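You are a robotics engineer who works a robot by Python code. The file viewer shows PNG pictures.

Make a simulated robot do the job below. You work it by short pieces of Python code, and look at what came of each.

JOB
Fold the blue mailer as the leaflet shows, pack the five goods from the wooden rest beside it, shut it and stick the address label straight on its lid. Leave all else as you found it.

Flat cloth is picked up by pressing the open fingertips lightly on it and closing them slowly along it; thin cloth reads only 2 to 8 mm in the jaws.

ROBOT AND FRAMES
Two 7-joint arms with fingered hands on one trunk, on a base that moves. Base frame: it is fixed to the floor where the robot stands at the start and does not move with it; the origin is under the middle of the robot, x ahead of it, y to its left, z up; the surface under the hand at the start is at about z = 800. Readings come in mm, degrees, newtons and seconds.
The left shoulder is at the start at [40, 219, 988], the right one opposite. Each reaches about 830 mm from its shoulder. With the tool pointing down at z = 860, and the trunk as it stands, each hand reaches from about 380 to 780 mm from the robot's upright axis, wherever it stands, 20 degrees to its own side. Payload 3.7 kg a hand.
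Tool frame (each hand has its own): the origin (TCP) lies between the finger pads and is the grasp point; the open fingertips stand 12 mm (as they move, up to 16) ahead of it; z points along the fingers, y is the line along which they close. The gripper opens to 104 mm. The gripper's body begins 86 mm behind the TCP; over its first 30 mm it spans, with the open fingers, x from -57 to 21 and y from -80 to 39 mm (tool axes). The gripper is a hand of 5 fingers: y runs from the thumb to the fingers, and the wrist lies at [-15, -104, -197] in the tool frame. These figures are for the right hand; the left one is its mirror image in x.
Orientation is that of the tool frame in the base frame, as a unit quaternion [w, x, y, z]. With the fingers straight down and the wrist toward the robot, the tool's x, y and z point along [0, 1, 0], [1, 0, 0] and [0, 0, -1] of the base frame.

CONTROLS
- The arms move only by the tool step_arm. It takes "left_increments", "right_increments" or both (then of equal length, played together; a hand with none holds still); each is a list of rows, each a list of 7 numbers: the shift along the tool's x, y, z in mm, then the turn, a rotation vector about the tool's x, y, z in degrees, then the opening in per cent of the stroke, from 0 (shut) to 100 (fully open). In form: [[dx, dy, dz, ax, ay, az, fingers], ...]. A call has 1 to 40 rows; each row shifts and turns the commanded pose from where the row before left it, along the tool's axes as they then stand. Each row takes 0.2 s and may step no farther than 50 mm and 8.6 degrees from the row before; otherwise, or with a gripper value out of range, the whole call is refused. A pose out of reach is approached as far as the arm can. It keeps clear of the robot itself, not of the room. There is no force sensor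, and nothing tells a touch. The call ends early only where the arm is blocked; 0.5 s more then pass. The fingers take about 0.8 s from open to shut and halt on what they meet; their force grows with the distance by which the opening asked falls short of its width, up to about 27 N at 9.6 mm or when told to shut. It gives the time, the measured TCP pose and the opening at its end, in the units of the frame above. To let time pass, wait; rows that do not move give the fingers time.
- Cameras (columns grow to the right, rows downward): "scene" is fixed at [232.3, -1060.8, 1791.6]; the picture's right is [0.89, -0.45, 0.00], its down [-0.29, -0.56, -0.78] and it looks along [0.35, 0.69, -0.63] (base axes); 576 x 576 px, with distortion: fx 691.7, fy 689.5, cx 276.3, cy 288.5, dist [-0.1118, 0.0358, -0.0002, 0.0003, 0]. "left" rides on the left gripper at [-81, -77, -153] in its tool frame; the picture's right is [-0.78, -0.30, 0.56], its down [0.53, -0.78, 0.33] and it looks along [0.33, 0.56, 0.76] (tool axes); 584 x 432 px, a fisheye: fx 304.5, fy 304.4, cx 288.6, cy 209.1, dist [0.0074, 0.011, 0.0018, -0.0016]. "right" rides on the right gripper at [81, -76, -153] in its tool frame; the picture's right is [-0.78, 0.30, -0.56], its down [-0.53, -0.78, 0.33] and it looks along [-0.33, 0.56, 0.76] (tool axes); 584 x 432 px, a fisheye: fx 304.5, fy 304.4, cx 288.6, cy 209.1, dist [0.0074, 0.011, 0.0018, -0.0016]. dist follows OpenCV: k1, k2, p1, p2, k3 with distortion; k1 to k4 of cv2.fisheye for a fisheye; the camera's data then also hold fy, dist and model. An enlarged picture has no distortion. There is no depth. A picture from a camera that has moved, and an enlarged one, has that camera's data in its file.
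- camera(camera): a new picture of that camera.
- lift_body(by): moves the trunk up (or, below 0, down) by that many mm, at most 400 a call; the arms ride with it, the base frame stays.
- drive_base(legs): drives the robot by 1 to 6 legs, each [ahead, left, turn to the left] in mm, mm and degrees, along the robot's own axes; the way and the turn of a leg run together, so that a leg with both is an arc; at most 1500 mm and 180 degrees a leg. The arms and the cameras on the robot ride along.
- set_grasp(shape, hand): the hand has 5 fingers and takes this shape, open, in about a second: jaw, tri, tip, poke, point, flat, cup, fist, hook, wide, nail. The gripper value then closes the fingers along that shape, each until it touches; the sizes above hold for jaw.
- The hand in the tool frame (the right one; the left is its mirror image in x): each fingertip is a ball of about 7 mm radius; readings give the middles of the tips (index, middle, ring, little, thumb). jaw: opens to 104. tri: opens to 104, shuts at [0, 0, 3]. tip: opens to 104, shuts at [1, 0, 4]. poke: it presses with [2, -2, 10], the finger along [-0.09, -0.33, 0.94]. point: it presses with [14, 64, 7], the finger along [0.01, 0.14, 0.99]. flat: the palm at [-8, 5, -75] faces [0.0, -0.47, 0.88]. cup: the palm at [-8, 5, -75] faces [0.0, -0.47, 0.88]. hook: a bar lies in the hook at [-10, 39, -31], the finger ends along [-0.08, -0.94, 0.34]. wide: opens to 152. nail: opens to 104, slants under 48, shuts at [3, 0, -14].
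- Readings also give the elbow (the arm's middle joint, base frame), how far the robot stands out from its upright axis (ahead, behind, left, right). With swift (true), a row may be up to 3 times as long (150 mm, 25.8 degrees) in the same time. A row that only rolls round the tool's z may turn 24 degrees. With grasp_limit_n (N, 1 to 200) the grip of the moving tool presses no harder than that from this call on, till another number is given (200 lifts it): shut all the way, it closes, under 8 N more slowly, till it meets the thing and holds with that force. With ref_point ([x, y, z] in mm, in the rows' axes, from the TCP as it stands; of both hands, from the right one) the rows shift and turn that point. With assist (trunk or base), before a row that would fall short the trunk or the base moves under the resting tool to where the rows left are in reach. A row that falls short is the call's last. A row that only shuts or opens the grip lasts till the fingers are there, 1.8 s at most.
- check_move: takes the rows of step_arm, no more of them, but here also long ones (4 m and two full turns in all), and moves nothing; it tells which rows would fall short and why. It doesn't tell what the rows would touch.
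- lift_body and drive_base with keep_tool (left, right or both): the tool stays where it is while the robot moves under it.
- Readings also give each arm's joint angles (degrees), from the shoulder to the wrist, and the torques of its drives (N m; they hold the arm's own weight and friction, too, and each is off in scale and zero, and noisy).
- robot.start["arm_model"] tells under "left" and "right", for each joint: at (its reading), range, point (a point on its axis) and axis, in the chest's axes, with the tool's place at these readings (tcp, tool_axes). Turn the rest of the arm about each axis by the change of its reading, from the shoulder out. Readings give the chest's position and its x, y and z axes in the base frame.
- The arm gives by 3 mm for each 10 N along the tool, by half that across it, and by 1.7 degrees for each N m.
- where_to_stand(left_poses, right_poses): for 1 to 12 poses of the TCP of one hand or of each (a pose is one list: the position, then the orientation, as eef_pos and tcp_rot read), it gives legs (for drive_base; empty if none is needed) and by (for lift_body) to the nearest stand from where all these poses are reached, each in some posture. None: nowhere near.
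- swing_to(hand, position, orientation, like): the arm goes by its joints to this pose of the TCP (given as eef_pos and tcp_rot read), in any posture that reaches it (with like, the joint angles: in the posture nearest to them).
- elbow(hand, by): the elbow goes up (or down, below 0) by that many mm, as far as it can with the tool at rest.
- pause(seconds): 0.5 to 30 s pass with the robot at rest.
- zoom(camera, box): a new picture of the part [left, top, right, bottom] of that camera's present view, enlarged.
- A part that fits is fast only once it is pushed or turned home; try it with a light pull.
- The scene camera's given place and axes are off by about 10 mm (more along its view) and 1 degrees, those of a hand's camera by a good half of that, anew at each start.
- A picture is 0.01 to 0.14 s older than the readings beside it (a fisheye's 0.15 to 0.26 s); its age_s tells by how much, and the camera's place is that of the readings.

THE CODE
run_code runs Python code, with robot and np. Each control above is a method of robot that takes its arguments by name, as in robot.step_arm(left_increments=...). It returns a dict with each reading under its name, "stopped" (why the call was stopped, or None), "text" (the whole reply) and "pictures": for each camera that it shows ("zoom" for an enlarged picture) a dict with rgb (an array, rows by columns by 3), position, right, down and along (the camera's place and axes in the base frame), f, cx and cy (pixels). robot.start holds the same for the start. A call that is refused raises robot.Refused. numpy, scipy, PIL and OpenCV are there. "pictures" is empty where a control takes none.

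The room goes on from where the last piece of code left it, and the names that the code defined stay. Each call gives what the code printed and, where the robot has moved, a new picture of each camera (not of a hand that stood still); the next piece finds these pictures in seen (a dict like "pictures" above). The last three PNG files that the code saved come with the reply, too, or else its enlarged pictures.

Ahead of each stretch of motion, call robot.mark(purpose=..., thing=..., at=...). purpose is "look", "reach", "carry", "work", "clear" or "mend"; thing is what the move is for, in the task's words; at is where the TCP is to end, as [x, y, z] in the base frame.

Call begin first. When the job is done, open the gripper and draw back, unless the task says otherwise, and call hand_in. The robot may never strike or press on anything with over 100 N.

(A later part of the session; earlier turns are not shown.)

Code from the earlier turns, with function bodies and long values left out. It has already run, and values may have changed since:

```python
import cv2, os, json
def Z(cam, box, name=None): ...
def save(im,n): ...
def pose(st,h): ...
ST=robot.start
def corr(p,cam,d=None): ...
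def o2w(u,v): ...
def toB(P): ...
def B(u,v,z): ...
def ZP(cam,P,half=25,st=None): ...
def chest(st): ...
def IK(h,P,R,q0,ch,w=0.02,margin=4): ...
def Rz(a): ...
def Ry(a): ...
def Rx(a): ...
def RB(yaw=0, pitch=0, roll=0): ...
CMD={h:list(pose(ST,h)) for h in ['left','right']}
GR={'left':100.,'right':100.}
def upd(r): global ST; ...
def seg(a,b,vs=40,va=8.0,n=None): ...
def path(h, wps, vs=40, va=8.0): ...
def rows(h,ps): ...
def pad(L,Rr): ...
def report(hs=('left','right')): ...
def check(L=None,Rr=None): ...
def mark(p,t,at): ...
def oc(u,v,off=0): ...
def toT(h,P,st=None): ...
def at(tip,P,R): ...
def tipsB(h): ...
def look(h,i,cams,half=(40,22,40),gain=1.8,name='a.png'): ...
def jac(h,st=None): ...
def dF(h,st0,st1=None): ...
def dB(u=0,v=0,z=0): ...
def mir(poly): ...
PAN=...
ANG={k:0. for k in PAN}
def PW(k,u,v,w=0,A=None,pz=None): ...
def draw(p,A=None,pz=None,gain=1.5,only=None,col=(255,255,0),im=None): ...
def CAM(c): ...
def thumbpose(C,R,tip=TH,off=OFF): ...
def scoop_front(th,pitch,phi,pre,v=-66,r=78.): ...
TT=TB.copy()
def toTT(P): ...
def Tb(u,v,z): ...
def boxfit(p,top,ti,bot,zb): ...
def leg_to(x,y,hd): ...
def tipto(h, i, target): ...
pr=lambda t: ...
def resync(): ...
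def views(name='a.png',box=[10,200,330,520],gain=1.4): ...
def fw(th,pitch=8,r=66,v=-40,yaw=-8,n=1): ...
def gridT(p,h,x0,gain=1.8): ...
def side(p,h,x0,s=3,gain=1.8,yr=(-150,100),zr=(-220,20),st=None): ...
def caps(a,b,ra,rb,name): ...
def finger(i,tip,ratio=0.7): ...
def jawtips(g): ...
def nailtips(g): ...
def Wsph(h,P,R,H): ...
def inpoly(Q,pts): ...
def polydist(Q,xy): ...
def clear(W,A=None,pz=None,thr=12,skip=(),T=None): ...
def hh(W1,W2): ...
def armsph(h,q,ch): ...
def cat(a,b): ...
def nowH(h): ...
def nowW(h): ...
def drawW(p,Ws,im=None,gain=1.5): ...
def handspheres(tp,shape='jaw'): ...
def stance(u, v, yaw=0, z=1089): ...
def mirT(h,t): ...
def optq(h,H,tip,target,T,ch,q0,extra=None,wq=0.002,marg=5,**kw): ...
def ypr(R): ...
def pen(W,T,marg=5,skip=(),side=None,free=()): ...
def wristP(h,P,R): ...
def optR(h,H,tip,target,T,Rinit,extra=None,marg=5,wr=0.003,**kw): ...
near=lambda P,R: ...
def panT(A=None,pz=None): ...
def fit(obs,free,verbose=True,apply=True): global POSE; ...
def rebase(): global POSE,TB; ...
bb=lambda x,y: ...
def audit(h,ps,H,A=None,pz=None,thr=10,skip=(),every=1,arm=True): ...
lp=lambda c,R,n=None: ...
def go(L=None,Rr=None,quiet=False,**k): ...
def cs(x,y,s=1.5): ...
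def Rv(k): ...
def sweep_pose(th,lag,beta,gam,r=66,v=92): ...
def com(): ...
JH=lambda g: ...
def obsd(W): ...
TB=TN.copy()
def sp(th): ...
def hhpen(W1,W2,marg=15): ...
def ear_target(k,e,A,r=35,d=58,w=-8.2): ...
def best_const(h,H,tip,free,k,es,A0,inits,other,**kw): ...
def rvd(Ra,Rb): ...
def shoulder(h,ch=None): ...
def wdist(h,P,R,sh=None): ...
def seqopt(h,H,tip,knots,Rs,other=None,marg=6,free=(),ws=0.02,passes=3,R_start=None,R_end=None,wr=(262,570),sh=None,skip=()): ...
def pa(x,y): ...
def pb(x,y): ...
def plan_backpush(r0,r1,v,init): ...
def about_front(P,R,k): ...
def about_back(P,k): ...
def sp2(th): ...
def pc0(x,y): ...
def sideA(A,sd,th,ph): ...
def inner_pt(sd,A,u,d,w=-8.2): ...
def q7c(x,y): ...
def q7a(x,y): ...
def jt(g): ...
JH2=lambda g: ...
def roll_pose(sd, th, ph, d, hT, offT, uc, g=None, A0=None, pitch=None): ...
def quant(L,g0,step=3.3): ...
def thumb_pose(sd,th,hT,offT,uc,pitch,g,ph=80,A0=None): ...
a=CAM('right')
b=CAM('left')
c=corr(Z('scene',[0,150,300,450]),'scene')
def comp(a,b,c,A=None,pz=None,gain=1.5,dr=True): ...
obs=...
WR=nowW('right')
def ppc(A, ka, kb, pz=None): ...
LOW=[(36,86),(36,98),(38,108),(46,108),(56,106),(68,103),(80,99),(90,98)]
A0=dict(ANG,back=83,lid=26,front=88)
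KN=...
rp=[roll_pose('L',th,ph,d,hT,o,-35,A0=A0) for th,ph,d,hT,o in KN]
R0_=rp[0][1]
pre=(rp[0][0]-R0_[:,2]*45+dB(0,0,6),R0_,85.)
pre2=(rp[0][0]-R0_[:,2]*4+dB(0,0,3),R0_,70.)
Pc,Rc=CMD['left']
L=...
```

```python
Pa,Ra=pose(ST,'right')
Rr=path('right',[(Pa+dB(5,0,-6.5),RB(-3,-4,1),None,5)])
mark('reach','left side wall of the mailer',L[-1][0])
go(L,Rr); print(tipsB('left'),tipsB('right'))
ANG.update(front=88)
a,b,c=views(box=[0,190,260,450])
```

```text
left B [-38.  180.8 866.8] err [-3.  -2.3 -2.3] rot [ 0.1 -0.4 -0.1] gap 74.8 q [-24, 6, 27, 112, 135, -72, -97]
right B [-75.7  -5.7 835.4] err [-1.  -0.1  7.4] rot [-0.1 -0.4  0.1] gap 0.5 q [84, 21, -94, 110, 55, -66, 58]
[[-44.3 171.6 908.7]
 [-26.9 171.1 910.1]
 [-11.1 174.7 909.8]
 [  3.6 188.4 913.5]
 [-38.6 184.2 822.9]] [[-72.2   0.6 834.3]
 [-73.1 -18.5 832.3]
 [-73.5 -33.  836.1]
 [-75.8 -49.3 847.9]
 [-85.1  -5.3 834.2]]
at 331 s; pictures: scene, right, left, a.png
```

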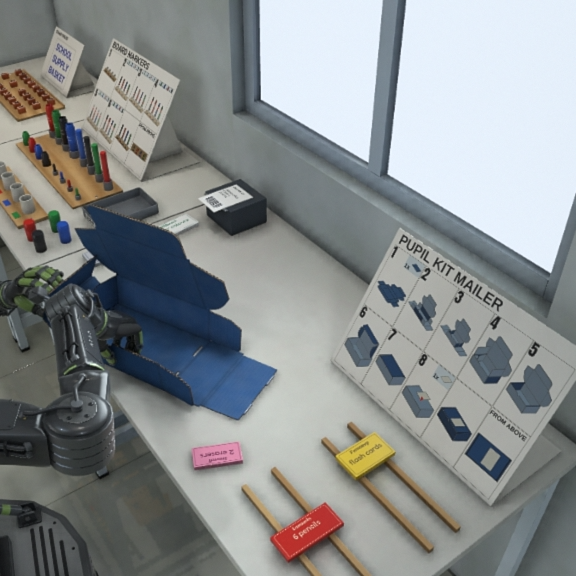

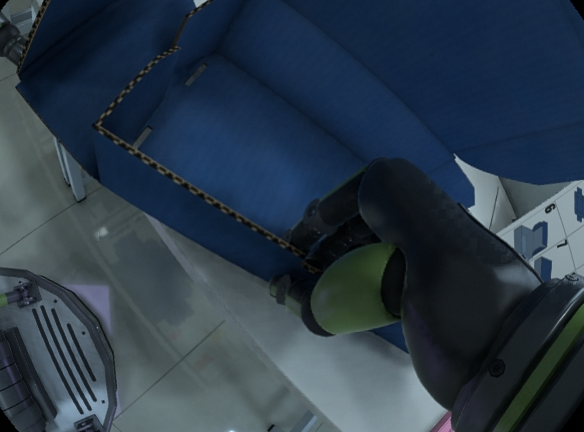

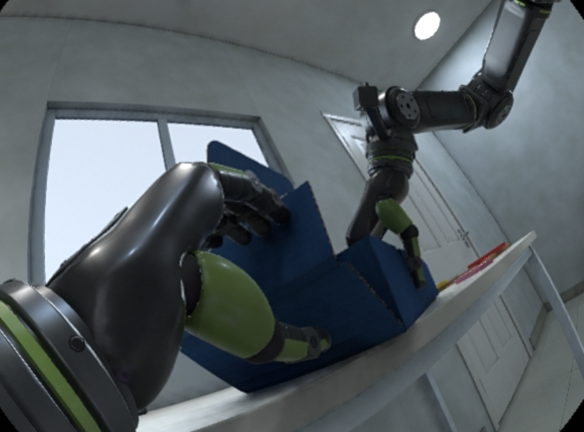

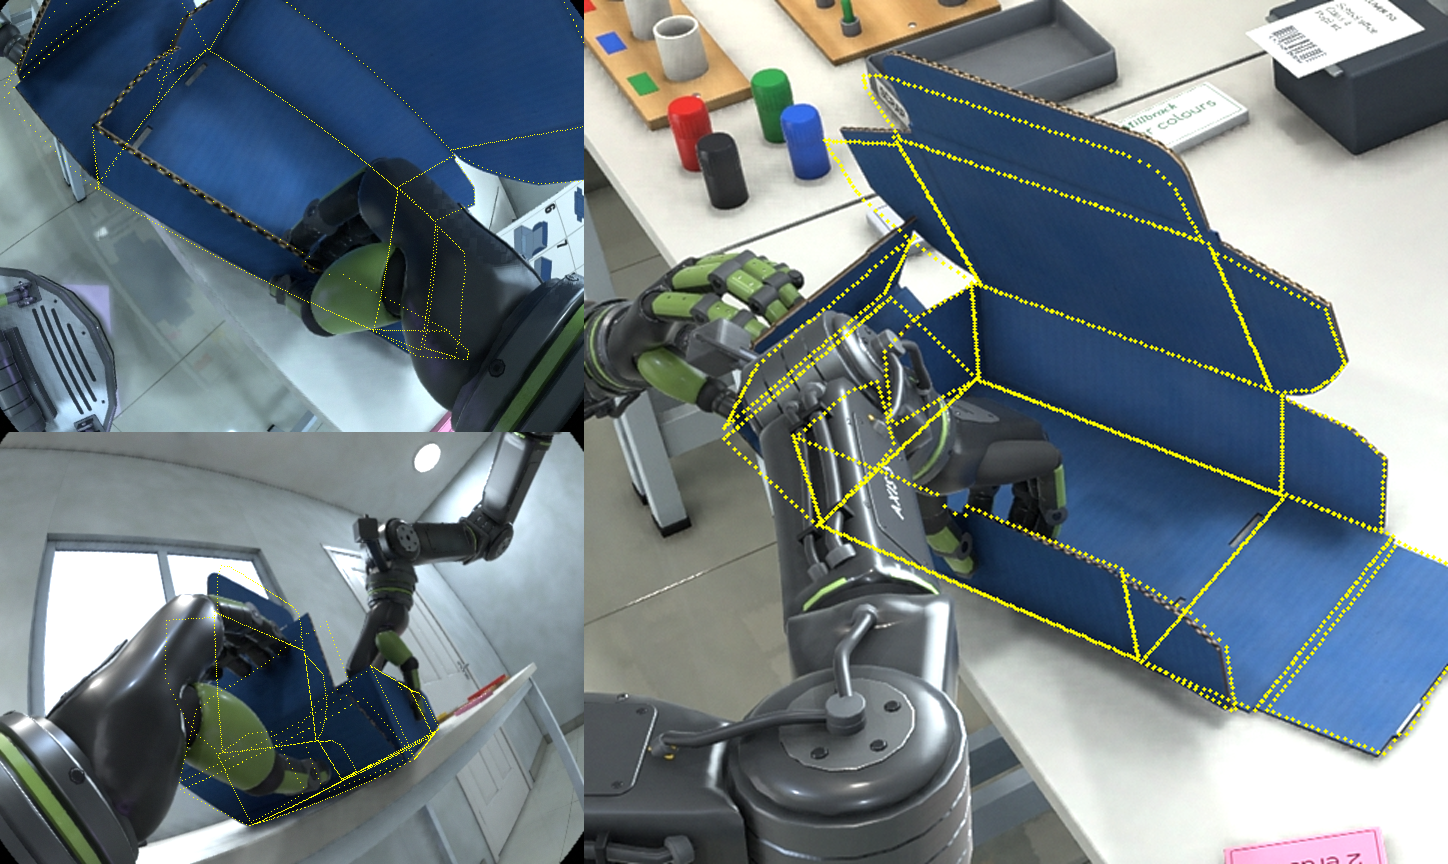

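```python
c2=ZP('scene',B(75,120,870),30)
save(cv2.resize(draw(c2,gain=1.8),(864,864),interpolation=cv2.INTER_CUBIC),'b.png')
obs=[(c,cs(1381,753),'iR',(-73.6,-285.5)),(c,cs(1394,538),'oR',(80.5,-202.5)),(c,cs(1247,530),'floor',(42,-117.4)),(c,cs(1281,494),'floor',(79.5,-122)),
(a,(196,74),'floor',(42,117.4)),(a,(96,125),'front',(-158,121)),(c,cs(1387,459),'eBR',(140,-196)),(c,cs(1281,394),'back',(158,-121)),(c,cs(975,282),'back',(158,119)),
(c,cs(1214,231),'lid',(313.7,-113)),(c,cs(841,129),'fL',(282.5,182)),(c,cs(1331,304),'fR',(282.5,-182)),(c,cs(912,132),'lid',(313.7,113)),
(c,cs(914,219),'iL',(73.6,285.5)),(b,bb(306,614),'iL',(-73.6,285.5)),(a,(17,83),'oL',(-80.5,202.5)),(b,bb(337,690),'oL',(-80.5,202.5)),(b,bb(406,762),'oL',(-80.5,123.3)),(b,bb(248,824),'oL',(80.5,123.3)),(c,cs(903,287),'oL',(80.5,202.5))]
A_,pz_=fit(obs,['back','front','lid','fL','oL','tL','eBR','u','v','yaw'],apply=True)
comp(a,b,c)
```

```text
{'back': 85.9, 'front': 84.8, 'lid': 18.7, 'fL': -0.3, 'oL': 40.3, 'tL': 74.0, 'eBR': -0.8, 'u': 3.9, 'v': -0.6, 'yaw': -1.2} res [1.5 0.9 1.  3.6 2.7 2.  0.  2.3 1.8 1.7 2.3 0.8 6.  2.4 1.9 1.3 7.9 0.8 3.  0.6]
at 331 s; pictures: b.png, a.png
```

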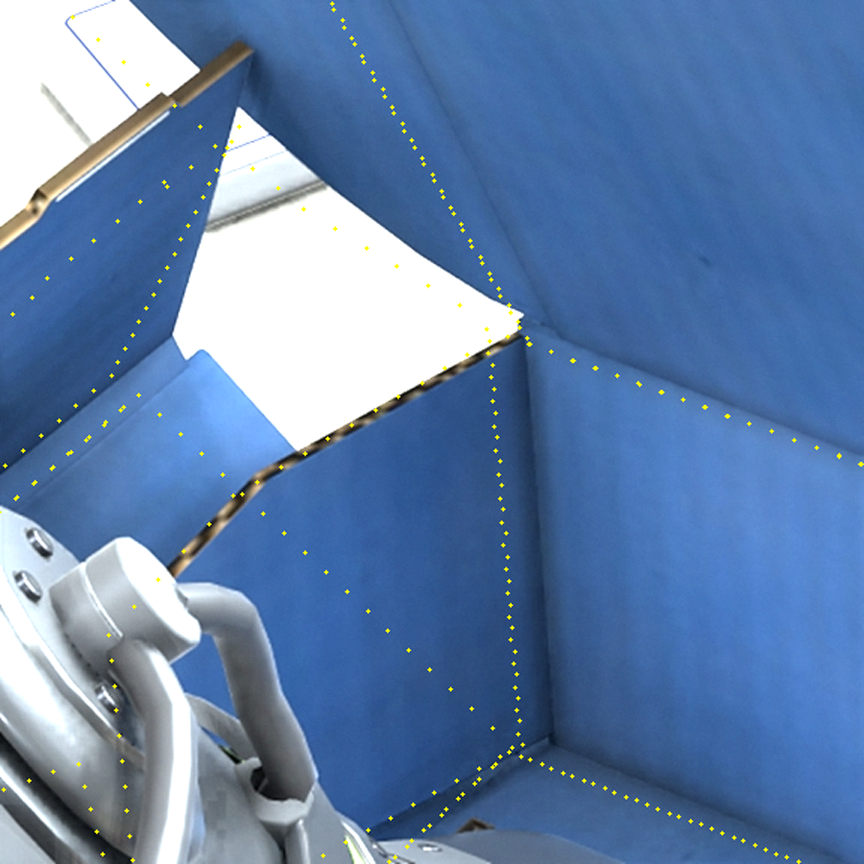

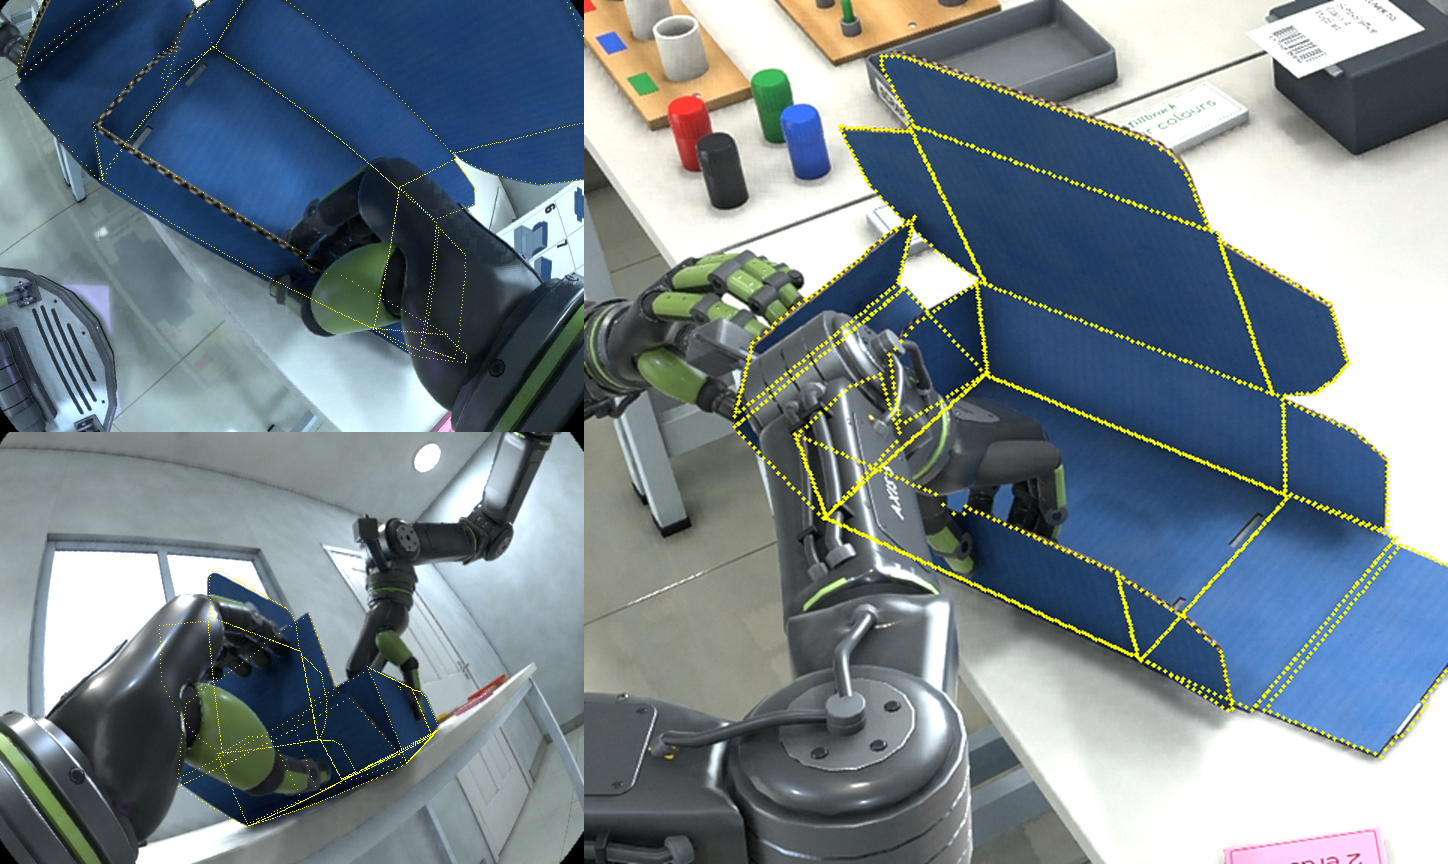

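```python
rebase(); A0=dict(ANG,back=85,lid=20,front=88)
KN=[(39,84,52,58,2.5),(39,102,52,58,2),(46,104,51,58,1.5),(56,102,50,58,1.5),(68,98,50,57,1.5),(80,95,50,55,2),(89,97,50,52,2.3),(90,115,50,47,2.3),(90,128,50,43,2.3),(90,140,50,40,2.3),(90,153,50,36,2.2),(90,166,50,31,2),(90,178,50,29,1)]
rp=[roll_pose('L',th,ph,d,hT,o,-35,A0=A0) for th,ph,d,hT,o in KN]
Pa,Ra=pose(ST,'right'); P1,R1=about_front(Pa,CMD['right'][1],4.5)
Rr=path('right',[(P1+dB(0,0,-7.3),R1,None,4)])
L=quant(path('left',[(r_[0]+[0,0,0.7],r_[1],r_[2]-2.5) for r_ in rp[:7]],vs=10,va=5),GR['left'])
print([round(x[2]) for x in L])
mark('work','left side wall of the mailer',L[-1][0])
go(L,Rr); print(tipsB('left'))
ANG.update(rp[6][3]); st2=ST
c=ZP('scene',B(75,105,865),26); a=ZP('right',B(-70,105,875),50); b=ZP('left',B(-75,115,860),50)
save(np.hstack([cv2.resize(draw(x,gain=2.0),(640,640),interpolation=cv2.INTER_CUBIC) for x in (c,a,b)]),'a.png')
```

```text
[57, 57, 53, 53, 53, 49, 49, 49, 49, 49, 49, 53, 53, 53]
left B [-34.8 105.4 877.9] err [ 0.2 -0.1 -0.3] rot [ 0.1 -0.2  0.1] gap 56.2 q [-1, 58, -5, 136, 71, -44, -10]
right B [-77.4  -6.7 833.9] err [-0.6  0.2  5.9] rot [-0.4 -0.5  0.2] gap 1.1 q [85, 19, -94, 106, 61, -68, 54]
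[[-41.1  72.1 890.8]
 [-23.7  71.6 890.6]
 [ -7.6  74.8 893.8]
 [  8.2  79.3 906.4]
 [-35.8 136.4 858.8]]
at 334 s; pictures: scene, right, left, a.png
```

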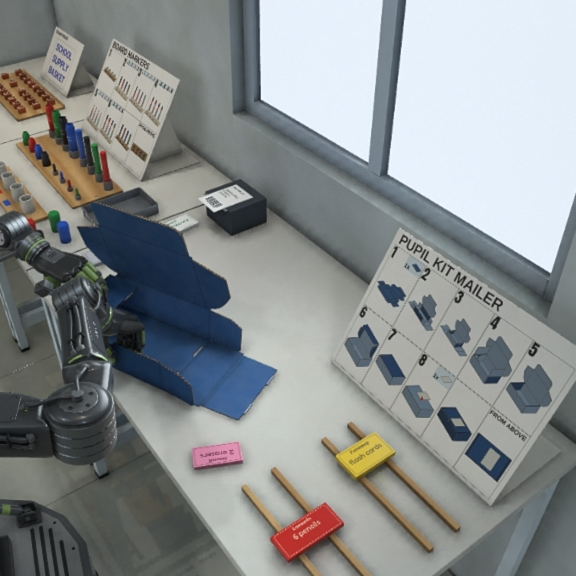

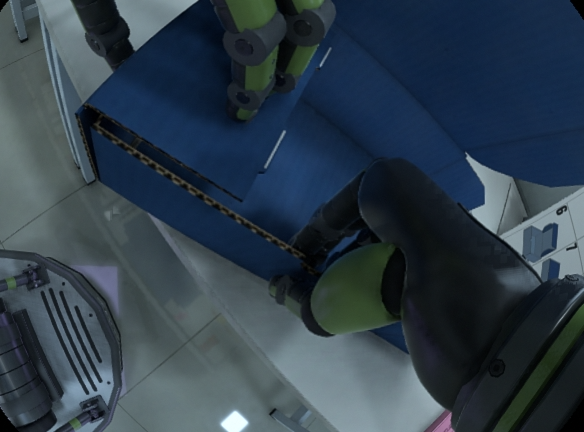

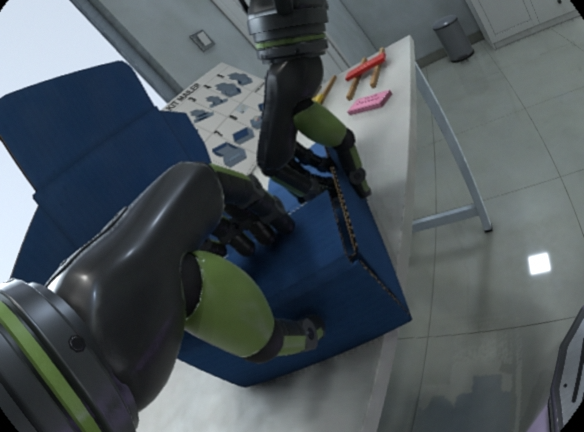

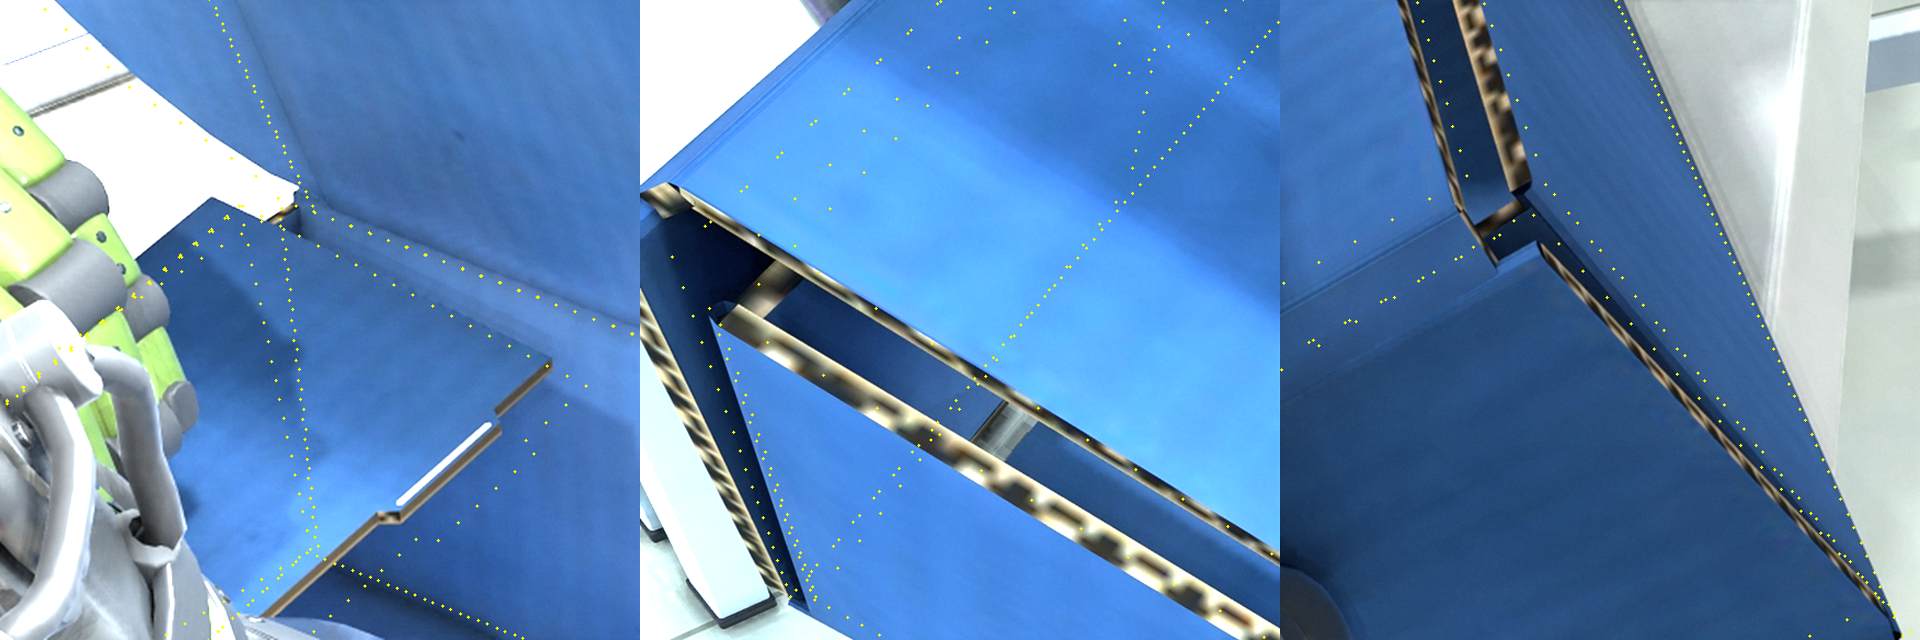

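```python
def t3(i,x,y): return ((x-640*i)*(576 if i==0 else 584)/640,y*(576 if i==0 else 584)/640)
obs=[(c,t3(0,552,361),'iL',(73.6,285.5,-1)),(c,t3(0,495,412),'iL',(57,285.5,-1)),(c,t3(0,211,197),'oL',(80.5,202.5,0)),(c,t3(0,297,188),'back',(158,121)),
(a,t3(1,676,185),'iL',(-77,208.5,-1)),(a,t3(1,712,310),'front',(-158,121,-1)),(a,t3(1,787,594),'oL',(-80.5,123.3,0)),(b,t3(2,1537,243),'oL',(-80.5,202.5,-1)),(b,t3(2,1897,634),'oL',(-80.5,123.3,-1)),(b,t3(2,1530,188),'front',(-158,121,-1)),(b,t3(2,1460,213),'iL',(-77,208.5,-1))]
A_,pz_=fit(obs,['back','front','oL','sL','iL','u','v'],apply=False)
```

```text
{'back': 81.6, 'front': 89.2, 'oL': 85.3, 'sL': 38.2, 'iL': 61.1, 'u': 0.0, 'v': -0.2} res [0.8 0.3 1.2 0.3 1.1 0.7 0.6 2.  1.6 0.7 0.8]
at 334 s; pictures: none, as the robot has not moved
```

```python
KN2=[(90,106,50,50,0.5),(90,116,50,47,0.3),(90,128,50,43,0.3),(90,140,50,40,0.3),(90,153,50,36,0.3),(90,166,50,31,0.3),(90,178,50,29,0.3)]
rp2=[roll_pose('L',th,ph,d,hT,o,-35,A0=A0) for th,ph,d,hT,o in KN2]
def errB(h): return (pose(ST,h)[0]-CMD[h][0])@TB[:3,:3]
mark('work','left inner side wall of the mailer',rp2[-1][0])
for grp in (rp2[:3],rp2[3:4],rp2[4:5]):
    L=quant(path('left',[(r_[0],r_[1],r_[2]-2.5) for r_ in grp],vs=7,va=4),GR['left'])
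    go(L); print([round(x[2]) for x in L],tipsB('left')[[1,4]],dF('left',st2))
    ANG.update(grp[-1][3])
    if errB('left')[2]>5: print('resists'); break
c=ZP('scene',B(60,100,850),32); a=ZP('right',B(-20,100,840),90)
save(np.hstack([cv2.resize(draw(x,gain=2.2),(864,864),interpolation=cv2.INTER_CUBIC) for x in (c,a)]),'a.png')
```

```text
left B [-34.4 106.  860. ] err [0.6 1.8 0.6] rot [ 0.2 -0.2  0.1] gap 43.0 q [16, 56, -18, 134, 66, -63, 0]
[53, 53, 48, 48, 43, 43] [[-23.2  76.6 864. ]
 [-35.  133.1 851.2]] [-0.1 -3.8 -3.8]
left B [-34.6 106.2 854.3] err [ 0.4 -0.1  1.2] rot [ 0.  -0.3  0.2] gap 36.8 q [21, 54, -22, 133, 65, -69, 2]
[39, 34] [[-23.5  80.5 854.3]
 [-35.  130.6 848.8]] [-0.  -3.9 -5. ]
left B [-33.7 108.3 853.5] err [ 1.3 -1.6  7.1] rot [-0.7 -0.6  0.2] gap 33.6 q [24, 53, -24, 133, 65, -73, 3]
[30, 26] [[-22.8  85.  852.4]
 [-33.7 130.  849.3]] [  0.5  -1.3 -11.9]
resists
at 338 s; pictures: scene, left, a.png
```

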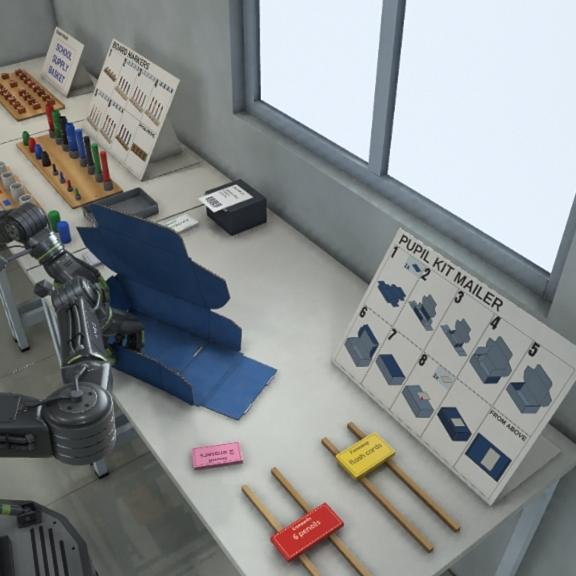

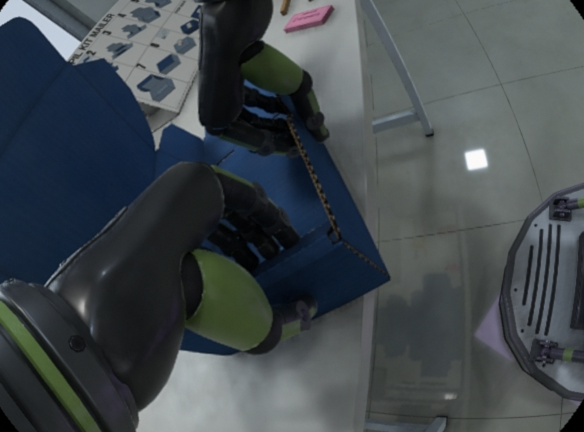

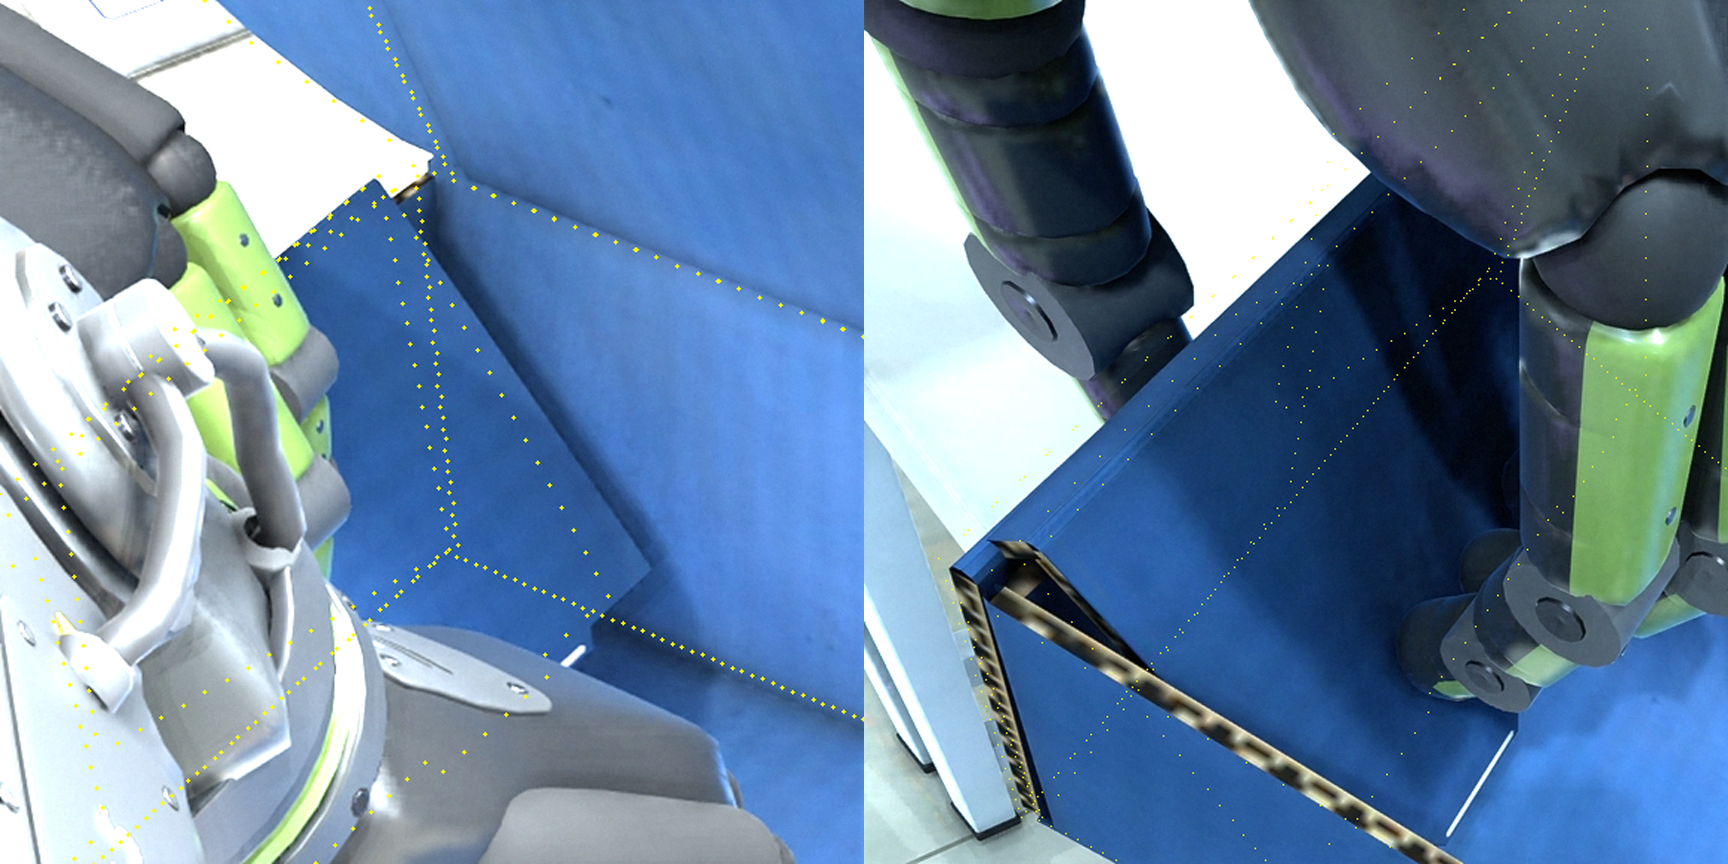

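```python
obs=[(c,pc0(651,570),'iL',(73.6,285.5,-1)),(c,pc0(591,626),'iL',(57,285.5,-1)),(c,pc0(377,180),'oL',(80.5,202.5,0)),(c,pc0(432,158),'back',(158,121)),
(a,pb(952,569),'oL',(-80.5,202.5,-1)),(a,pb(1034,543),'iL',(-77,208.5,-1)),(a,pb(1433,852),'iL',(-57,285.5,-1)),(a,pb(1027,812),'oL',(-80.5,123.3,0)),(a,pb(988,598),'front',(-158,121,-1))]
A_,pz_=fit(obs,['back','front','oL','sL','iL','u','v'],apply=False)
a2=ZP('right',B(-75,118,878),20); c2=ZP('scene',B(82,120,878),8); b2=ZP('left',B(-75,118,878),22)
save(np.hstack([cv2.resize(np.clip(x['rgb']*2.4,0,255).astype(np.uint8),(640,640),interpolation=cv2.INTER_CUBIC) for x in (c2,a2,b2)]),'a.png')
```

```text
{'back': 82.6, 'front': 89.8, 'oL': 90.1, 'sL': 38.9, 'iL': 103.4, 'u': -0.3, 'v': -1.6} res [1.3 0.6 1.4 0.3 0.6 1.1 2.6 1.8 1. ]
at 338 s; pictures: a.png
```

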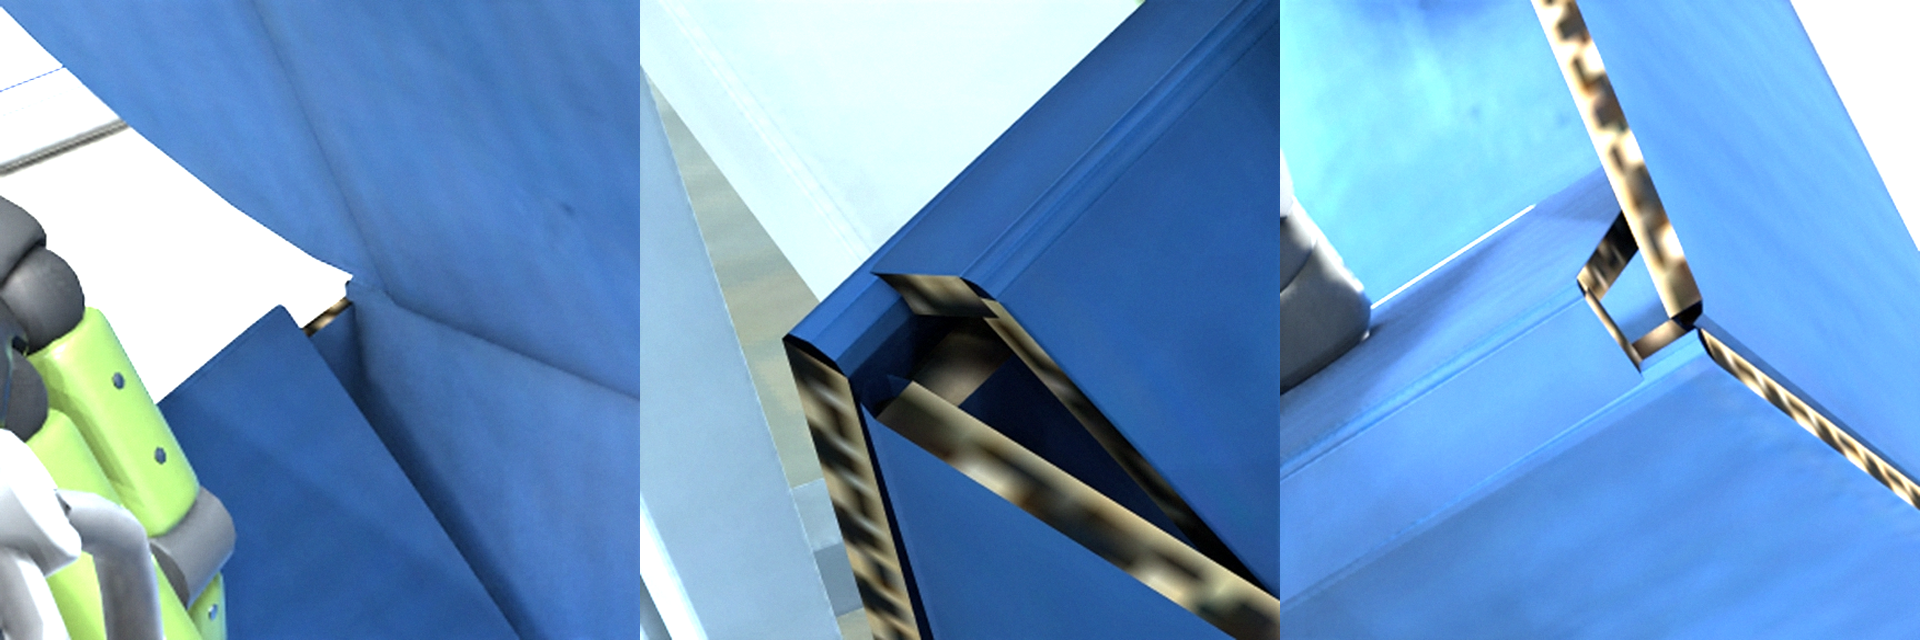

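```python
ANG.update(back=82,front=89.8,oL=90,sL=45,iL=92,lid=22,tuck=2); POSE=[0,-1.0,0,0,0,0]; rebase()
c=corr(Z('scene',[20,180,280,440]),'scene'); b=CAM('left')
comp(CAM('right'),b,c)
print(toB(PW('tuck',386.5,0)),toB(shoulder('right')),ypr(CMD['right'][1]))
```

```text
[  32.7   -0.  1100.2] [-546.2   41.8 1091.9] [-2, -8, 1]
at 338 s; pictures: a.png
```

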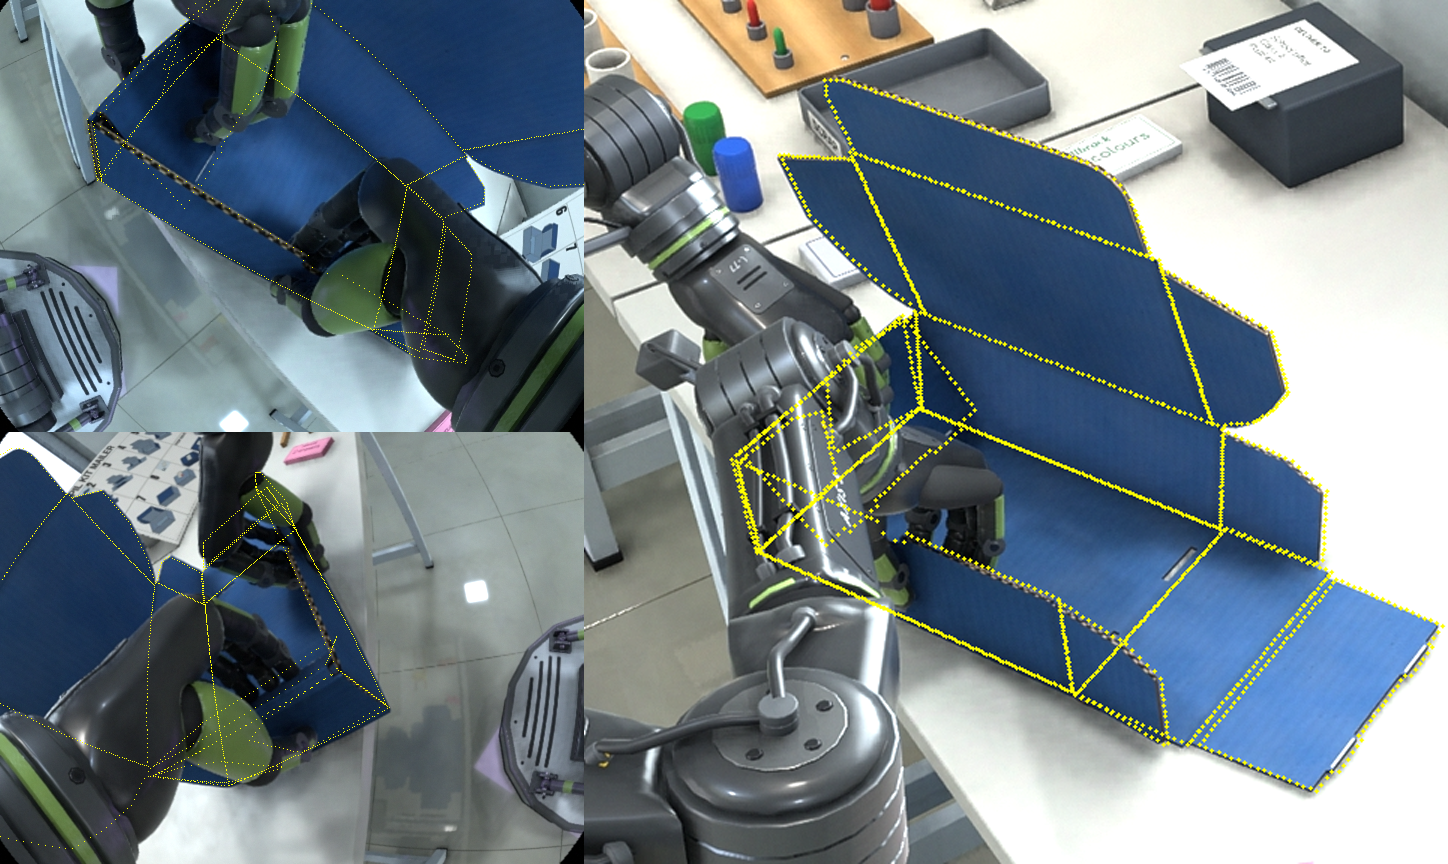

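```python
Pa,Ra=pose(ST,'right'); grip_R=(toB(Pa).copy(),ypr(CMD['right'][1]))
P1,R1=about_front(Pa,CMD['right'][1],-8); P1=P1+[0,0,-1.5]
FTp=jt(45)[1].copy(); R30=RB(0,30,0)
def tk(A,r,w): return PW('tuck',313.7+r,-25,w,A)
Ab=dict(ANG); Af=dict(ANG,back=91,lid=23,tuck=3)
hook=at(FTp,tk(Ab,50,-20),R30); pull=at(FTp,tk(Af,50,-8),R30)
print(toB(hook),toB(pull))
RA=path('right',[(P1,R1,0,2),(None,None,45,2),(B(-80,-14,915),RB(0,4,0),45)],vs=30)
cur=RA[-1]; RBp=[]
for w in ((B(-62,-16,1040),RB(0,18,0),45),(B(-20,-14,1108),R30,45),(hook+dB(-3,0,42),R30,45),(hook,R30,45)): RBp+=seg(cur,w,40,7); cur=w
WL=cat(nowW('left'),armsph('left',np.array(ST['left_joint angles']),chest(ST)))
audit('right',RA+RBp,JH2,dict(ANG,front=82),thr=18,skip=('floor','table'))
print([hh(Wsph('right',p[0],p[1],JH2(p[2])),WL)[0] for p in (RA+RBp)[::2]],clear(nowW('left'),Af,thr=30,skip=('oL','sL','iL','eFL','eBL','front','floor')))
check(None,RA+RBp+[(pull,R30,45)])
```

```text
[  27.9  -14.  1075.5] [ -31.1  -14.  1062. ]
0 ik 0 [84, 21, -94, 109, 56, -66, 57] [('front', 'thumb2', -7.0)]
1 ik 0 [82, 23, -94, 113, 51, -64, 60] [('front', 'thumb2', -5.1)]
2 ik 0 [82, 23, -94, 113, 51, -64, 60] [('front', 'thumb2', 6.2)]
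3 ik 0 [82, 23, -94, 113, 51, -64, 60] [('front', 'thumb0', 13.3)]
4 ik 0 [85, 24, -92, 114, 53, -65, 59] [('front', 'thumb2', 13.1)]
5 ik 0 [88, 25, -90, 116, 55, -66, 58] [('front', 'thumb2', 10.0)]
6 ik 0 [90, 26, -88, 116, 58, -67, 57] []
7 ik 0 [92, 27, -85, 118, 58, -67, 57] []
8 ik 0 [95, 27, -83, 118, 59, -67, 57] []
9 ik 0 [97, 28, -81, 119, 59, -67, 57] []
10 ik 0 [99, 28, -78, 118, 60, -66, 57] []
11 ik 0 [100, 27, -77, 116, 57, -64, 58] []
12 ik 0 [101, 25, -75, 113, 53, -62, 59] []
13 ik 0 [101, 22, -76, 108, 53, -60, 57] [('tuck', 'middleT', 12.9)]
14 ik 0 [101, 19, -76, 102, 54, -59, 54] []
15 ik 0 [99, 19, -77, 104, 51, -58, 56] [('tuck', 'middle3', 14.3)]
16 ik 0 [97, 20, -78, 105, 47, -57, 57] [('tuck', 'middle2', 3.8)]
[57.6, 59.0, 62.0, 71.7, 90.0, 125.7, 161.9, 169.3, 137.2] [('lid', 'palm', 20.9), ('fL', 'wrist', 15.8)]
every row is in reach
right fingertips at the last pose, as now bent (base frame): [[423.0, -33.0, 1061.0], [436.0, -49.0, 1061.0], [442.0, -62.0, 1065.0], [446.0, -78.0, 1074.0], [419.0, -45.0, 1055.0]]
at 338 s; pictures: scene
```

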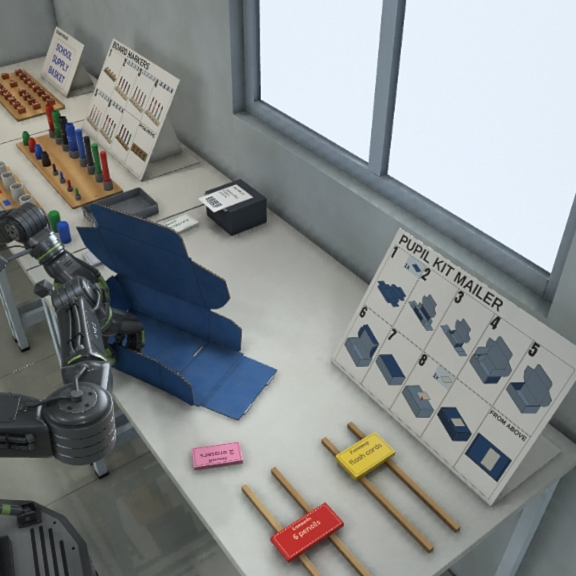

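```python
L=path('left',[(rp2[2][0],rp2[2][1],41,2)])
mark('mend','back wall of the mailer, by its lid',hook)
go(L,RA); print(tipsB('left')[[1,4]])
ANG.update(front=80,sL=45,iL=83)
a,b,c=views(box=[20,180,280,440])
```

```text
left B [-35.4 102.8 858.7] err [-0.4 -2.4 -0.7] rot [ 0.  -0.3  0. ] gap 40.9 q [16, 56, -18, 134, 65, -62, 0]
right B [-80.6 -13.5 914.3] err [-0.6  0.5 -0.7] rot [-0.1  0.  -0.1] gap 43.9 q [91, 26, -89, 118, 58, -66, 58]
[[-25.1  76.1 862.1]
 [-35.5 127.4 850.8]]
at 342 s; pictures: scene, right, left, a.png
```

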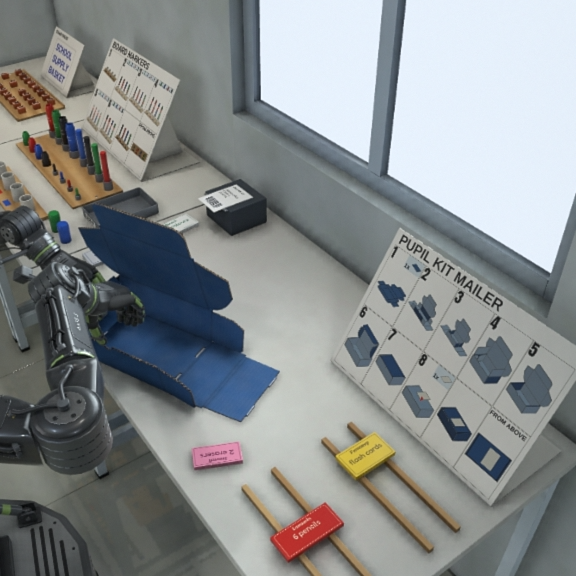

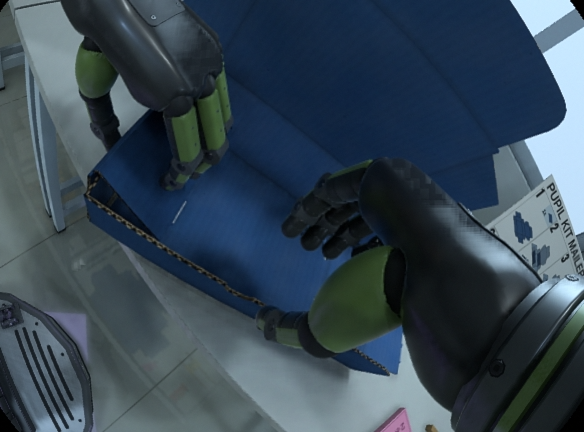

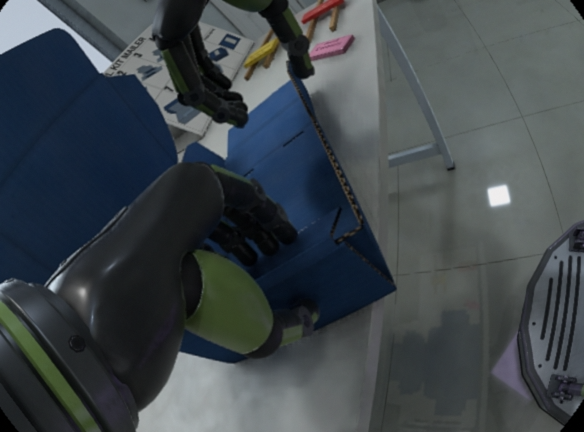

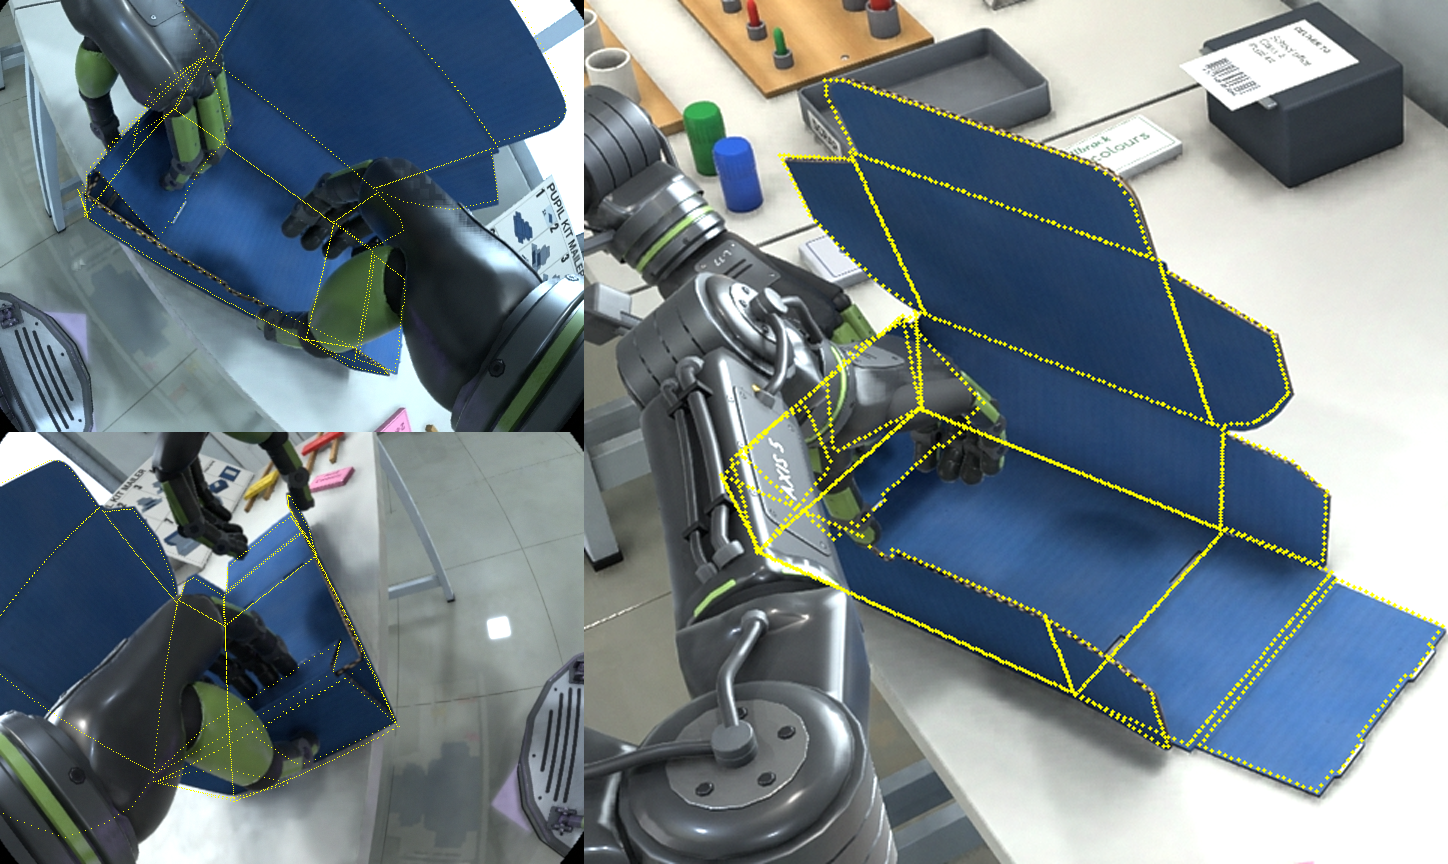

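```python
POSE=[0,-3.3,0,0,0,0]; rebase()
pull2=pull+dB(7,0,1)
Rr=RBp+seg(RBp[-1],(pull2,R30,45),11,7)
mark('mend','back wall of the mailer, by its lid',pull2)
go(None,Rr)
ANG.update(back=91,lid=23,tuck=3)
c=ZP('scene',B(75,105,865),26); c2=corr(Z('scene',[20,180,280,440]),'scene')
save(np.hstack([cv2.resize(draw(x,gain=1.8),(864,864),interpolation=cv2.INTER_CUBIC) for x in (c,c2)]),'a.png')
```

```text
right B [ -24.6  -10.5 1063.6] err [-0.6  0.2  0.6] rot [-0.1  0.1 -0. ] gap 44.0 q [96, 27, -78, 118, 46, -61, 63]
at 345 s; pictures: scene, right, a.png
```

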